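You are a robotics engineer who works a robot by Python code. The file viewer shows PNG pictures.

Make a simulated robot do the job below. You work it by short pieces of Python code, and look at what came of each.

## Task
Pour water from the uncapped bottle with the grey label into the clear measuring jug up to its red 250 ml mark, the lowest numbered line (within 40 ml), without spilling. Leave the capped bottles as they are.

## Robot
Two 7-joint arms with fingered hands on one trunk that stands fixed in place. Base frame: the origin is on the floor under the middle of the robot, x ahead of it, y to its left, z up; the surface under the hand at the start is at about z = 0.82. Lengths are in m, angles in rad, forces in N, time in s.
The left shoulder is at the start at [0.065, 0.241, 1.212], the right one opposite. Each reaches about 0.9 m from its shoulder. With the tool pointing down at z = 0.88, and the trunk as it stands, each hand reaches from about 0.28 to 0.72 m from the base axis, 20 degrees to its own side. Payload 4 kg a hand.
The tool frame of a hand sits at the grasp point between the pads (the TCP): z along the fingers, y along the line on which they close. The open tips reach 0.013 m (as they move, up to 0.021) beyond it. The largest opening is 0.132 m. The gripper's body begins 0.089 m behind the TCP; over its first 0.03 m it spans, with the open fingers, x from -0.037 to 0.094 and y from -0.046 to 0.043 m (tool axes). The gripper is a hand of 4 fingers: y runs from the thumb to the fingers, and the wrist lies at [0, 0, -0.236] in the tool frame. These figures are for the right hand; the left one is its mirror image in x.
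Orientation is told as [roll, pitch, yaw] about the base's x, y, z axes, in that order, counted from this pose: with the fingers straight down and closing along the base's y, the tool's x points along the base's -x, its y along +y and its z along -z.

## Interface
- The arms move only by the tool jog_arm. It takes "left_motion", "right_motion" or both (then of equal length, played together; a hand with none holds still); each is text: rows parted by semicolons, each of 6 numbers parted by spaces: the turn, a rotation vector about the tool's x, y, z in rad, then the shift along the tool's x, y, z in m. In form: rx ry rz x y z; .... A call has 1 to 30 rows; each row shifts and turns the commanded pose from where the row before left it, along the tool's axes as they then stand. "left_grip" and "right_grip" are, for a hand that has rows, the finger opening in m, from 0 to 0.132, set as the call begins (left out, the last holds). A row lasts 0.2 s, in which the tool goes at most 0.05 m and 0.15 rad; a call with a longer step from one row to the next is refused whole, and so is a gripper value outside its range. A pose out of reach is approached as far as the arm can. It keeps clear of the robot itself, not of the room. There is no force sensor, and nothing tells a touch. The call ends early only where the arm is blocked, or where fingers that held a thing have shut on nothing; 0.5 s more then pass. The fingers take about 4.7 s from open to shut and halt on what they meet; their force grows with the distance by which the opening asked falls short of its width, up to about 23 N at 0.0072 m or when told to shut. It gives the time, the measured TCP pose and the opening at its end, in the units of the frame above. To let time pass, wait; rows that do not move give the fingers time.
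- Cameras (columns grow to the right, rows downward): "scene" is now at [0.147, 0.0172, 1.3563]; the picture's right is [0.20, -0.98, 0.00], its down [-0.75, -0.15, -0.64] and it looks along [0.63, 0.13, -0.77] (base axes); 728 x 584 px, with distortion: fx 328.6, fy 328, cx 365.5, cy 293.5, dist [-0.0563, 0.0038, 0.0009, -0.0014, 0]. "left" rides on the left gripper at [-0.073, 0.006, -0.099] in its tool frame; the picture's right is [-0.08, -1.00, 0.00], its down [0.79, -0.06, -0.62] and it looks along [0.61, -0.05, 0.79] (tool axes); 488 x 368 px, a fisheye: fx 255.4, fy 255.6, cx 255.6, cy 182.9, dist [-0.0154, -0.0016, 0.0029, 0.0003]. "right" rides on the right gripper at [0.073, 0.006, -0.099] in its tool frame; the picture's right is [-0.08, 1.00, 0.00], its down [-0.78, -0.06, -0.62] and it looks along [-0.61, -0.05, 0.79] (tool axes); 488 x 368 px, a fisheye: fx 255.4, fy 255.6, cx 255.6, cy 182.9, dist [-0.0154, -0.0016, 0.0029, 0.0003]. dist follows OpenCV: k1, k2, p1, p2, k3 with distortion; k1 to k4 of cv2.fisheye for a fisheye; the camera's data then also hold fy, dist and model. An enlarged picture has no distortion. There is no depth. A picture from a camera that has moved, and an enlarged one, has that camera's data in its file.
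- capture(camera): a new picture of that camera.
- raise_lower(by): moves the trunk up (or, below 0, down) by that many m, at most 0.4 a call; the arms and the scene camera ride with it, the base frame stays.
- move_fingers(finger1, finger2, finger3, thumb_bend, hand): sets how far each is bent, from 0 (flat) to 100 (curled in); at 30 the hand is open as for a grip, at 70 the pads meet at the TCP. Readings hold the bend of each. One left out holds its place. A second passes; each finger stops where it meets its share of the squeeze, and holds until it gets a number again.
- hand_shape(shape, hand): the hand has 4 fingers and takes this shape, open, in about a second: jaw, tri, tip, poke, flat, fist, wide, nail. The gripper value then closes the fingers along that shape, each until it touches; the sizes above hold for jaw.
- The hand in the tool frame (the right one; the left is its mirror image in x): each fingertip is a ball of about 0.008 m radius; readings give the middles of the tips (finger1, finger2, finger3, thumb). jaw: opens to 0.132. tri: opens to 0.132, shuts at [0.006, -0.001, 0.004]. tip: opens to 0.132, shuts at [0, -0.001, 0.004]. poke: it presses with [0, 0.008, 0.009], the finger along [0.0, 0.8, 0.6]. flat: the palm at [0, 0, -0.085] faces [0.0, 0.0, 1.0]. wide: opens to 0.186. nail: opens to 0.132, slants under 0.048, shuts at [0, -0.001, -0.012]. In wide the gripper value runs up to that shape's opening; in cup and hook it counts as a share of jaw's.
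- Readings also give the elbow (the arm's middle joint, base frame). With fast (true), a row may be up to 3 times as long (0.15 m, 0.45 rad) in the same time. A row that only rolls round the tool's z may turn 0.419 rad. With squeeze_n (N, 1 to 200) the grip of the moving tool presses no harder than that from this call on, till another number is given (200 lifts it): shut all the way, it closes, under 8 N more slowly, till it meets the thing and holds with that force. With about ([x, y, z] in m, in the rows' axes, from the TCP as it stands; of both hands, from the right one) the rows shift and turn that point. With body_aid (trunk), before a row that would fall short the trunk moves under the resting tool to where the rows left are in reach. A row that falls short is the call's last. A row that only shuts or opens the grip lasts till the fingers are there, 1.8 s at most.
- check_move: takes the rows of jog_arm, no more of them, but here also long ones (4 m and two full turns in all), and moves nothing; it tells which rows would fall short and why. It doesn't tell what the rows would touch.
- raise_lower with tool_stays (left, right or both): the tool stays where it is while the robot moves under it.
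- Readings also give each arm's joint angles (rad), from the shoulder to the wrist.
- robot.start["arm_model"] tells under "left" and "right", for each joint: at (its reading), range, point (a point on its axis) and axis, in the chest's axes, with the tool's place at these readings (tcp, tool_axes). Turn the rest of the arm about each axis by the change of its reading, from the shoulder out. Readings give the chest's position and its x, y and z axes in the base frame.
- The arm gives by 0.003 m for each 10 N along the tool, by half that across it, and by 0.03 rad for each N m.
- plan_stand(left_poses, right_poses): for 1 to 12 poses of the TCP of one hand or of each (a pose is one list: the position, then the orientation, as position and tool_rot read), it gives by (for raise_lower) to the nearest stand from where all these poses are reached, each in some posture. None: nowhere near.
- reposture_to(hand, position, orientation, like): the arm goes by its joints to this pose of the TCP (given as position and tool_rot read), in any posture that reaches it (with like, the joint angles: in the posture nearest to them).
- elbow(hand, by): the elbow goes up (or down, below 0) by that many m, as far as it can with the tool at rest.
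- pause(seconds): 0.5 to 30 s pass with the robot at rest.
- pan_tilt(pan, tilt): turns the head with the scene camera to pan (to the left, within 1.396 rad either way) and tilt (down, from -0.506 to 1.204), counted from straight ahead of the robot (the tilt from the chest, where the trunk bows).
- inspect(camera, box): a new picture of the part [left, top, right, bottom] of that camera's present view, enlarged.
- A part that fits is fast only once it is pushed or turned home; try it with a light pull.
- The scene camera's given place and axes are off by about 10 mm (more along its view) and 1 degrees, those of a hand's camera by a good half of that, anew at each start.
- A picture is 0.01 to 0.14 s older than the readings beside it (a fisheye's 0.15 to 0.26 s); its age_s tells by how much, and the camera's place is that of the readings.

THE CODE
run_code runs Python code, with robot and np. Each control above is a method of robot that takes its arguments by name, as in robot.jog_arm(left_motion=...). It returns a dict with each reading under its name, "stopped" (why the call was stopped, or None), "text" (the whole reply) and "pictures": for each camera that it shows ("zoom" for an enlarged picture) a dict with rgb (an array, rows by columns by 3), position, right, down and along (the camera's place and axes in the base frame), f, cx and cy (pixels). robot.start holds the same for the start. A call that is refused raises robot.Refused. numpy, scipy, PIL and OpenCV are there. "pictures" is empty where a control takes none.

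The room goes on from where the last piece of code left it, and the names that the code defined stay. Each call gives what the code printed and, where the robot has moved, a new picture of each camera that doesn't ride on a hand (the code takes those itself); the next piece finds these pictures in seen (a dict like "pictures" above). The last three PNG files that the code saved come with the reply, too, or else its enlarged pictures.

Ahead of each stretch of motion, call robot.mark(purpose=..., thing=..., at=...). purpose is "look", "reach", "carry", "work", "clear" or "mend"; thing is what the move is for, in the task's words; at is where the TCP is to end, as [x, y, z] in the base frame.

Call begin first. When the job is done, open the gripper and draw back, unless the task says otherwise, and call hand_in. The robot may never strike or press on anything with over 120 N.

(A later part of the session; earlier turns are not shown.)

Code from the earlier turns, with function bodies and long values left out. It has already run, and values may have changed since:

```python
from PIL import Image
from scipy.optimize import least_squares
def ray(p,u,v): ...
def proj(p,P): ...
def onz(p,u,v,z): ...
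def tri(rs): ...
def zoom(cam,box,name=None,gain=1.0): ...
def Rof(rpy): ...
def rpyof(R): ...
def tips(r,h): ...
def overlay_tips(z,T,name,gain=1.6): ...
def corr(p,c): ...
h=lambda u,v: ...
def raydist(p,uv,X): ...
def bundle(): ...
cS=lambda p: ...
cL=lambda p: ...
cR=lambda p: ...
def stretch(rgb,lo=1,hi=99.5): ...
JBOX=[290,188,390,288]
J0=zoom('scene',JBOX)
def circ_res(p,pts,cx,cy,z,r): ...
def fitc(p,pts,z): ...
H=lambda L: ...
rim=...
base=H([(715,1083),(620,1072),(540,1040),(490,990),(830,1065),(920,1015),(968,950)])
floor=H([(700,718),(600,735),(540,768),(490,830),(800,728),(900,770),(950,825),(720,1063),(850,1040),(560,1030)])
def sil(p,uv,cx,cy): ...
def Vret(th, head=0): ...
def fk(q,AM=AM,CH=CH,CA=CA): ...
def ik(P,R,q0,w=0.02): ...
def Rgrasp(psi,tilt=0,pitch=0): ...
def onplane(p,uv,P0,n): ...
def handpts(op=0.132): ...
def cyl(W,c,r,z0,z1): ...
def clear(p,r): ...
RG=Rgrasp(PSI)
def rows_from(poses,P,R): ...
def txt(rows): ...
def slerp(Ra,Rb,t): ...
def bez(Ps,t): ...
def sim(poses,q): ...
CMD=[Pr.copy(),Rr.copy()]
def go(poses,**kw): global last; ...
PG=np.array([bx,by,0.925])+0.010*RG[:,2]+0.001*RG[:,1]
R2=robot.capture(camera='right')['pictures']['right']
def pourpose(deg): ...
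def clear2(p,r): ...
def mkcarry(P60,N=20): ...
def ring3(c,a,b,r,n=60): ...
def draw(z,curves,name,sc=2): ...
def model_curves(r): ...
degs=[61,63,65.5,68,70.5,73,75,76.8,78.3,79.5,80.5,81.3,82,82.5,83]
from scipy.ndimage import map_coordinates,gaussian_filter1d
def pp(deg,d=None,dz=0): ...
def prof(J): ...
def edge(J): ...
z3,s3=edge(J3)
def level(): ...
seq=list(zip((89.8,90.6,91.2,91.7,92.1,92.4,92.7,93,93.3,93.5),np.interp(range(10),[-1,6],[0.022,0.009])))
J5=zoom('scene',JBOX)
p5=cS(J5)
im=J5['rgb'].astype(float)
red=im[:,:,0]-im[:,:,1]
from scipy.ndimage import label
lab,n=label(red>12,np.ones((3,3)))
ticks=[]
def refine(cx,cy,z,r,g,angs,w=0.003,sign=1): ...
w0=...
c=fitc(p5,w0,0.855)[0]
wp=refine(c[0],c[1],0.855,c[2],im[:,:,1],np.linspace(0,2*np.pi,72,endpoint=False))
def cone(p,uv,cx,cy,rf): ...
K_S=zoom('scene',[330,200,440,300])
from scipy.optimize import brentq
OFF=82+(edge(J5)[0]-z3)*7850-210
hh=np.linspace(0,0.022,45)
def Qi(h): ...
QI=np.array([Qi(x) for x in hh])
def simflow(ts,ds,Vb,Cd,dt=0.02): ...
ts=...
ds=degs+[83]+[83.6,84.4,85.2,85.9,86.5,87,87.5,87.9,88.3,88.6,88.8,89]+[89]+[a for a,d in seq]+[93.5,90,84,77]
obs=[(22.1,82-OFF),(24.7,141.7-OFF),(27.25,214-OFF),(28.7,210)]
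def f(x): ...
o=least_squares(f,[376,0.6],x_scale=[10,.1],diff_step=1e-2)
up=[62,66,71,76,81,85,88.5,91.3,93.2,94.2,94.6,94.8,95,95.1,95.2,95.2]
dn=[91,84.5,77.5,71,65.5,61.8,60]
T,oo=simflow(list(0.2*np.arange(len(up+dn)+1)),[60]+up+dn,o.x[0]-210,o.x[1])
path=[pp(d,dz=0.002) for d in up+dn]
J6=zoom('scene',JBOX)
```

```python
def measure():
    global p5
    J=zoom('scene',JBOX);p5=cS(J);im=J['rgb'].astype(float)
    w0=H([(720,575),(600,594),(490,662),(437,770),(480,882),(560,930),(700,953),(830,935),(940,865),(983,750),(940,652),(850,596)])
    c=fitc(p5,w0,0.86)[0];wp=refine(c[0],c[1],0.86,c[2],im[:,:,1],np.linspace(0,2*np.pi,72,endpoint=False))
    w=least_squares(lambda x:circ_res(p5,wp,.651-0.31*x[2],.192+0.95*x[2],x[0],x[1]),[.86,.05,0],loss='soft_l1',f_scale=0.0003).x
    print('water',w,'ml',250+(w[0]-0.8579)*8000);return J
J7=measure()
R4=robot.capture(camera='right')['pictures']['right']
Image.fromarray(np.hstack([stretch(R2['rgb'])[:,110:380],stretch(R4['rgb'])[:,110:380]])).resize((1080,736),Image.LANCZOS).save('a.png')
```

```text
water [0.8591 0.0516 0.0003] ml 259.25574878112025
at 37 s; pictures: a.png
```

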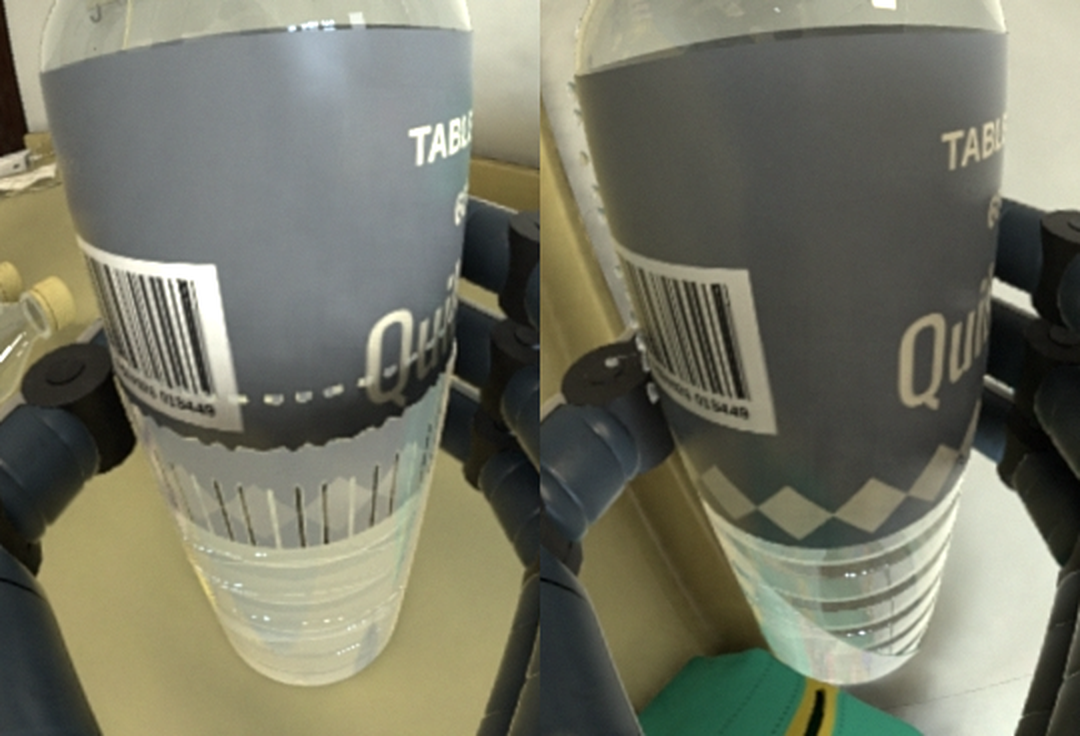

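```python
ret=mkcarry(CMD[0].copy(),N=18)[::-1][1:]+[(PG,RG)]
print(np.array([clear2(*c) for c in ret]).min(0))
robot.mark(purpose='carry',thing='uncapped bottle with the grey label',at=PG.tolist())
r8=go(ret)
G2=zoom('scene',[365,235,510,375],'a.png',1.7)
R5=robot.capture(camera='right')['pictures']['right']
Image.fromarray(np.hstack([stretch(R2['rgb'])[:,110:380],stretch(R5['rgb'])[:,110:380]])).resize((1080,736),Image.LANCZOS).save('b.png')
```

```text
[ 0.053  0.024  0.029 -0.001  0.532]
t 40.9 stopped None pos [0.4984 0.0052 0.9254] err [-0.0008 -0.0012  0.0004] rot err(tool) [ 0.0007  0.0038 -0.0005] open 0.0489
q [0.276, 0.571, 2.136, 2.066, -0.902, 0.487, -0.211] elbow [0.1437, -0.4058, 0.9218] chest [0.0454, 0.0003, 1.2131]
at 41 s; pictures: scene, a.png, b.png
```

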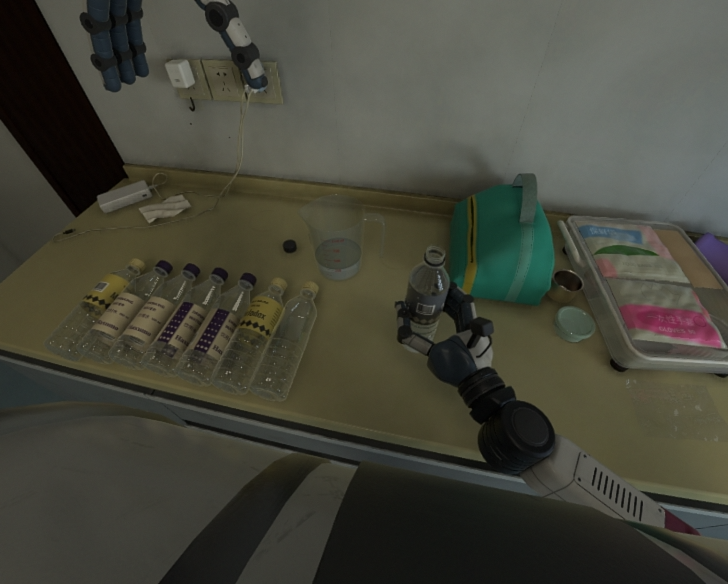

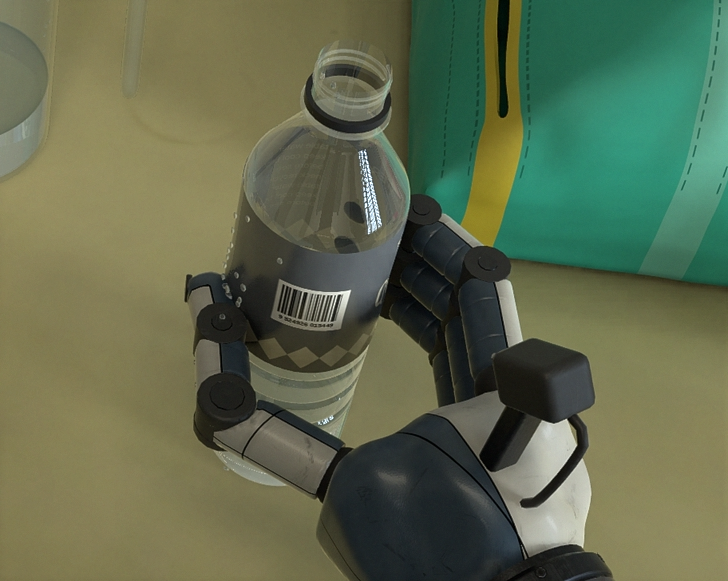

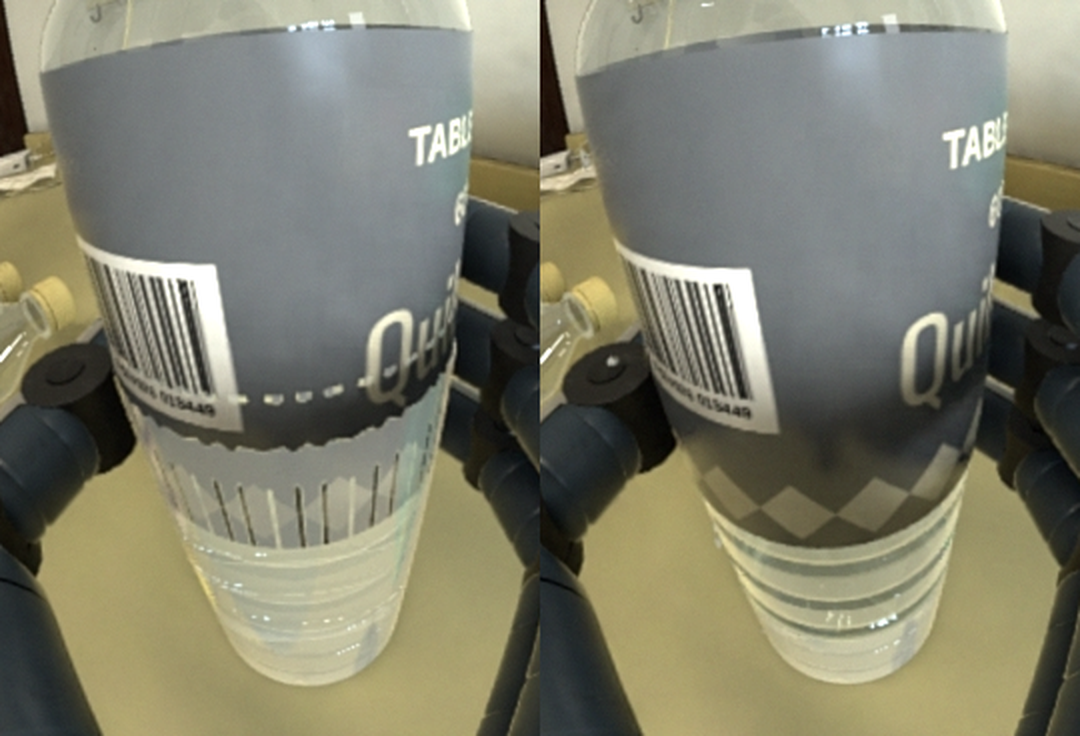

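```python
PEND=PG-0.12*RG[:,2]+[0,0,0.025]
robot.mark(purpose='clear',thing='uncapped bottle with the grey label',at=PEND.tolist())
r=go([(PG,RG)],right_grip=0.095)
assert r['right_opening']>0.085
r9=go([(bez([PG,PG-0.07*RG[:,2],PEND],t),RG) for t in (0.08,0.26,0.5,0.74,0.92,1)],right_grip=0.132)
J8=measure()
K1=zoom('scene',[295,195,470,365]);Image.fromarray(stretch(K1['rgb'])).resize((1456,1162),Image.BICUBIC).save('a.png')
K2=zoom('scene',[340,205,450,300]);Image.fromarray(stretch(K2['rgb'])).resize((1456,1162),Image.BICUBIC).save('b.png')
K3=zoom('left',[350,0,487,90]);Image.fromarray(stretch(K3['rgb'])).resize((976,976),Image.BICUBIC).save('c.png')
```

```text
t 42.7 stopped None pos [0.4983 0.0065 0.925 ] err [-0.0009  0.0001  0.    ] rot err(tool) [ 0.0007  0.0026 -0.001 ] open 0.0945
q [0.276, 0.571, 2.135, 2.066, -0.901, 0.487, -0.211] elbow [0.1437, -0.4058, 0.9218] chest [0.0456, 0.0002, 1.213]
t 44.5 stopped None pos [ 0.4011 -0.0625  0.9497] err [ 0.0002 -0.0001 -0.0003] rot err(tool) [ 0.0017  0.0003 -0.0018] open 0.1319
q [0.012, 0.866, 2.178, 2.388, -1.124, 0.555, -0.047] elbow [0.071, -0.4874, 0.9696] chest [0.0459, 0.0002, 1.2125]
water [0.8581 0.0501 0.0002] ml 251.87074706623136
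at 44 s; pictures: scene, a.png, b.png, c.png
```

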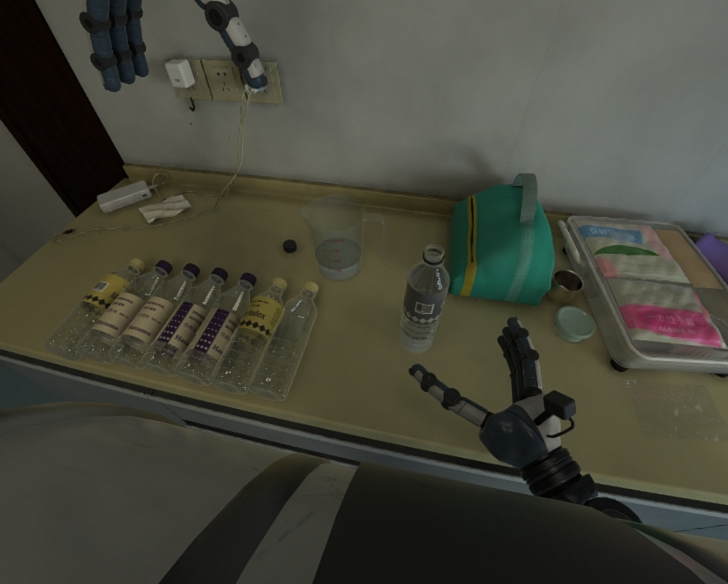

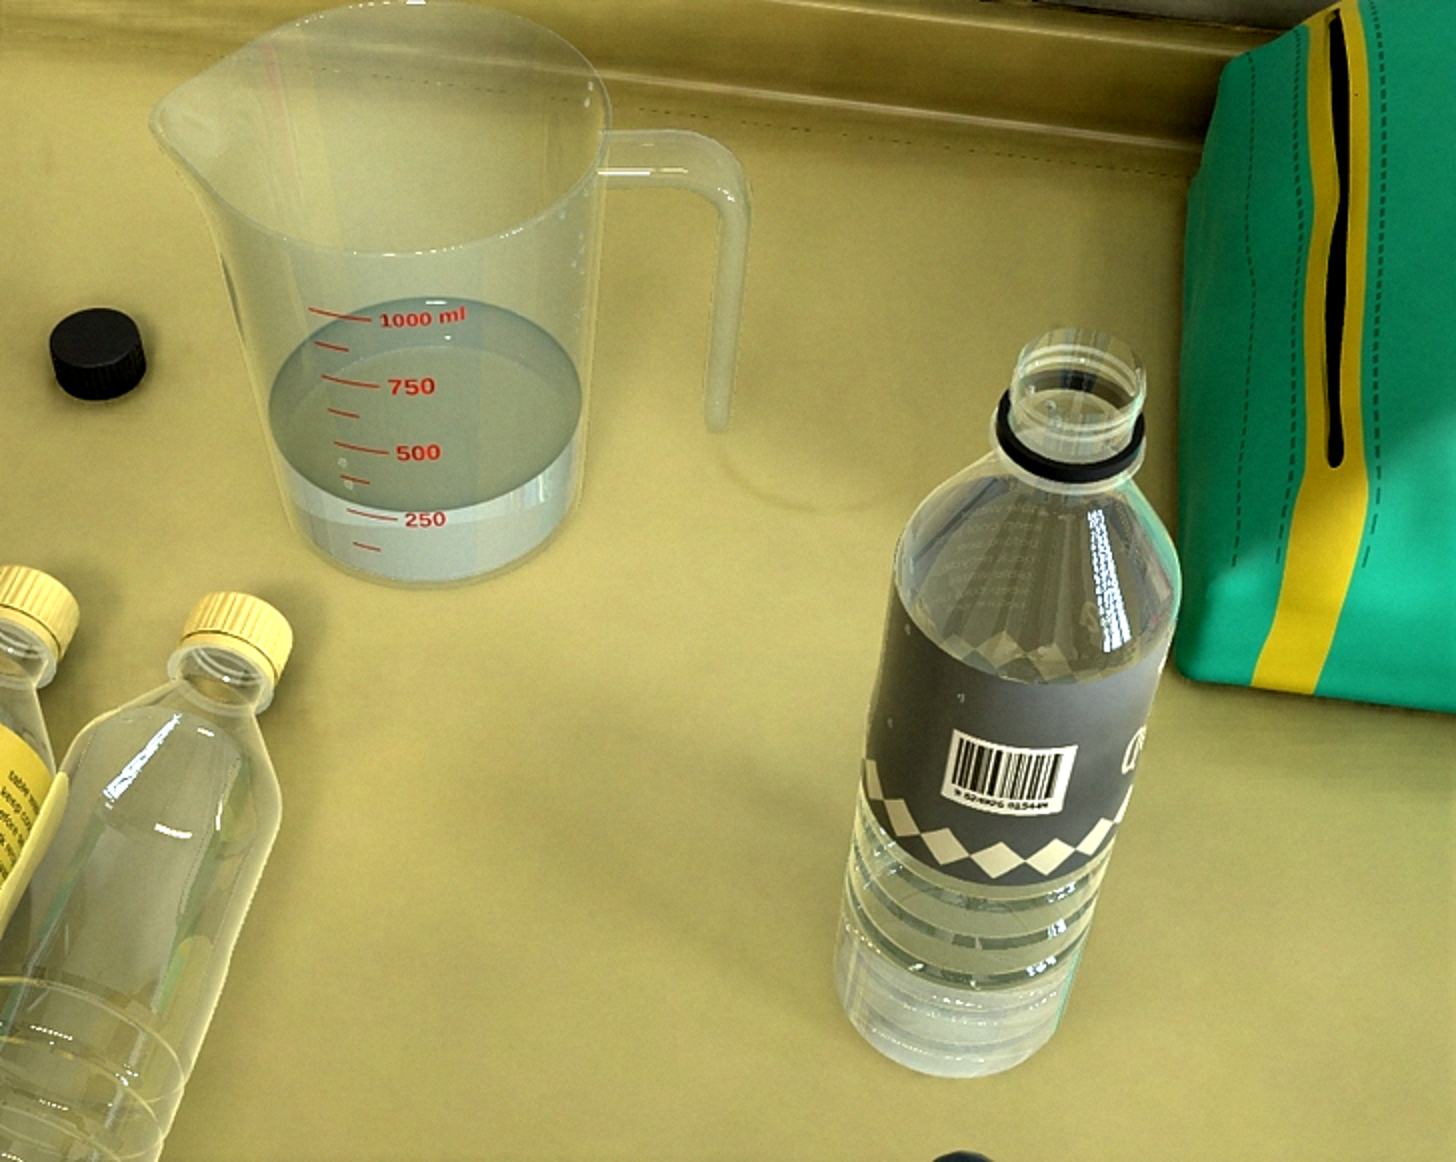

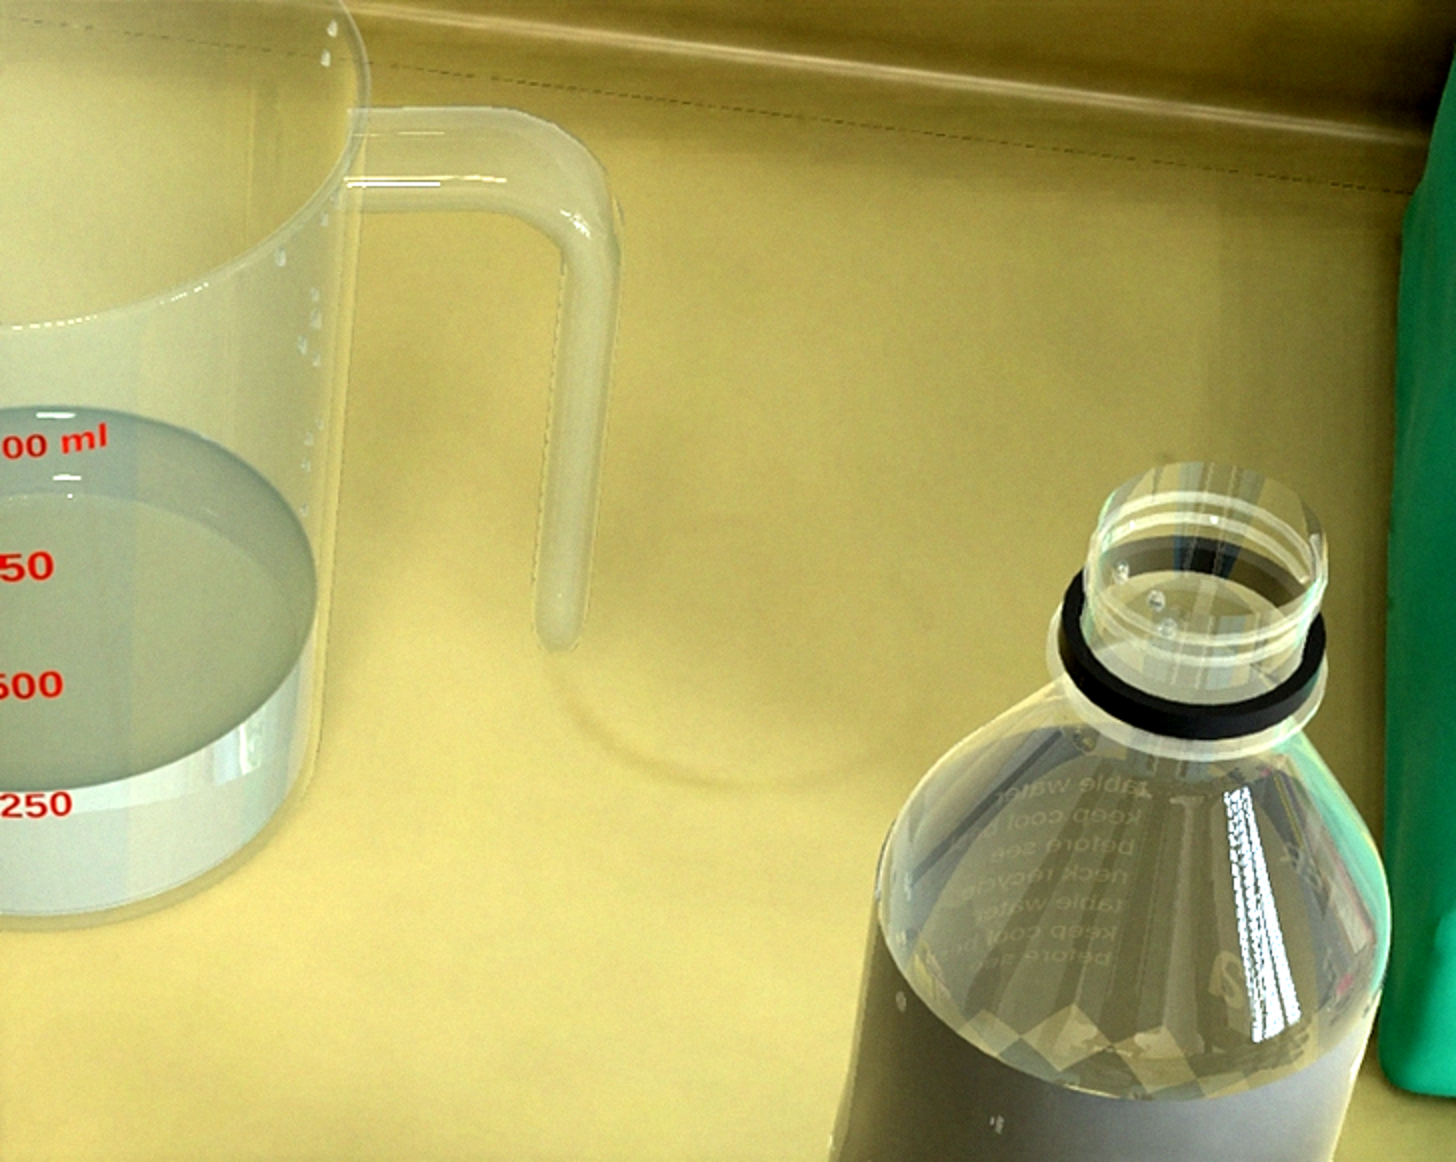

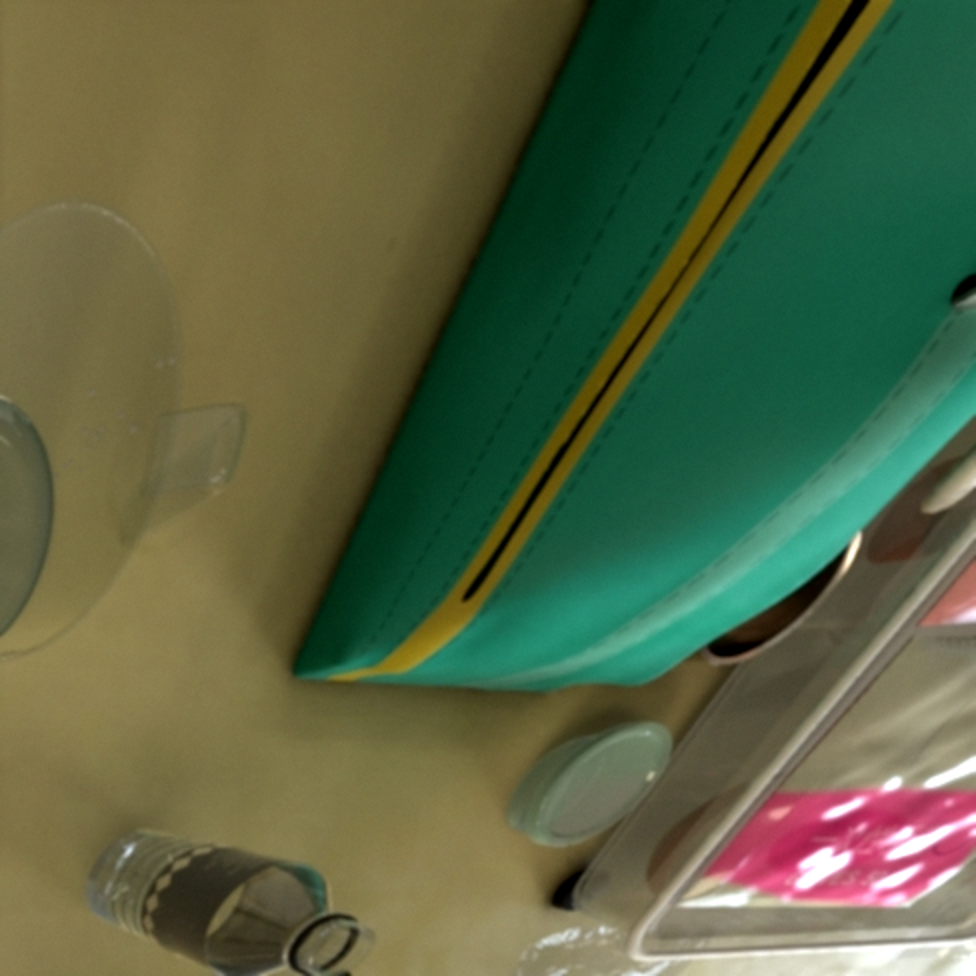

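Request:
hand_in()

```text
Handed in.
```

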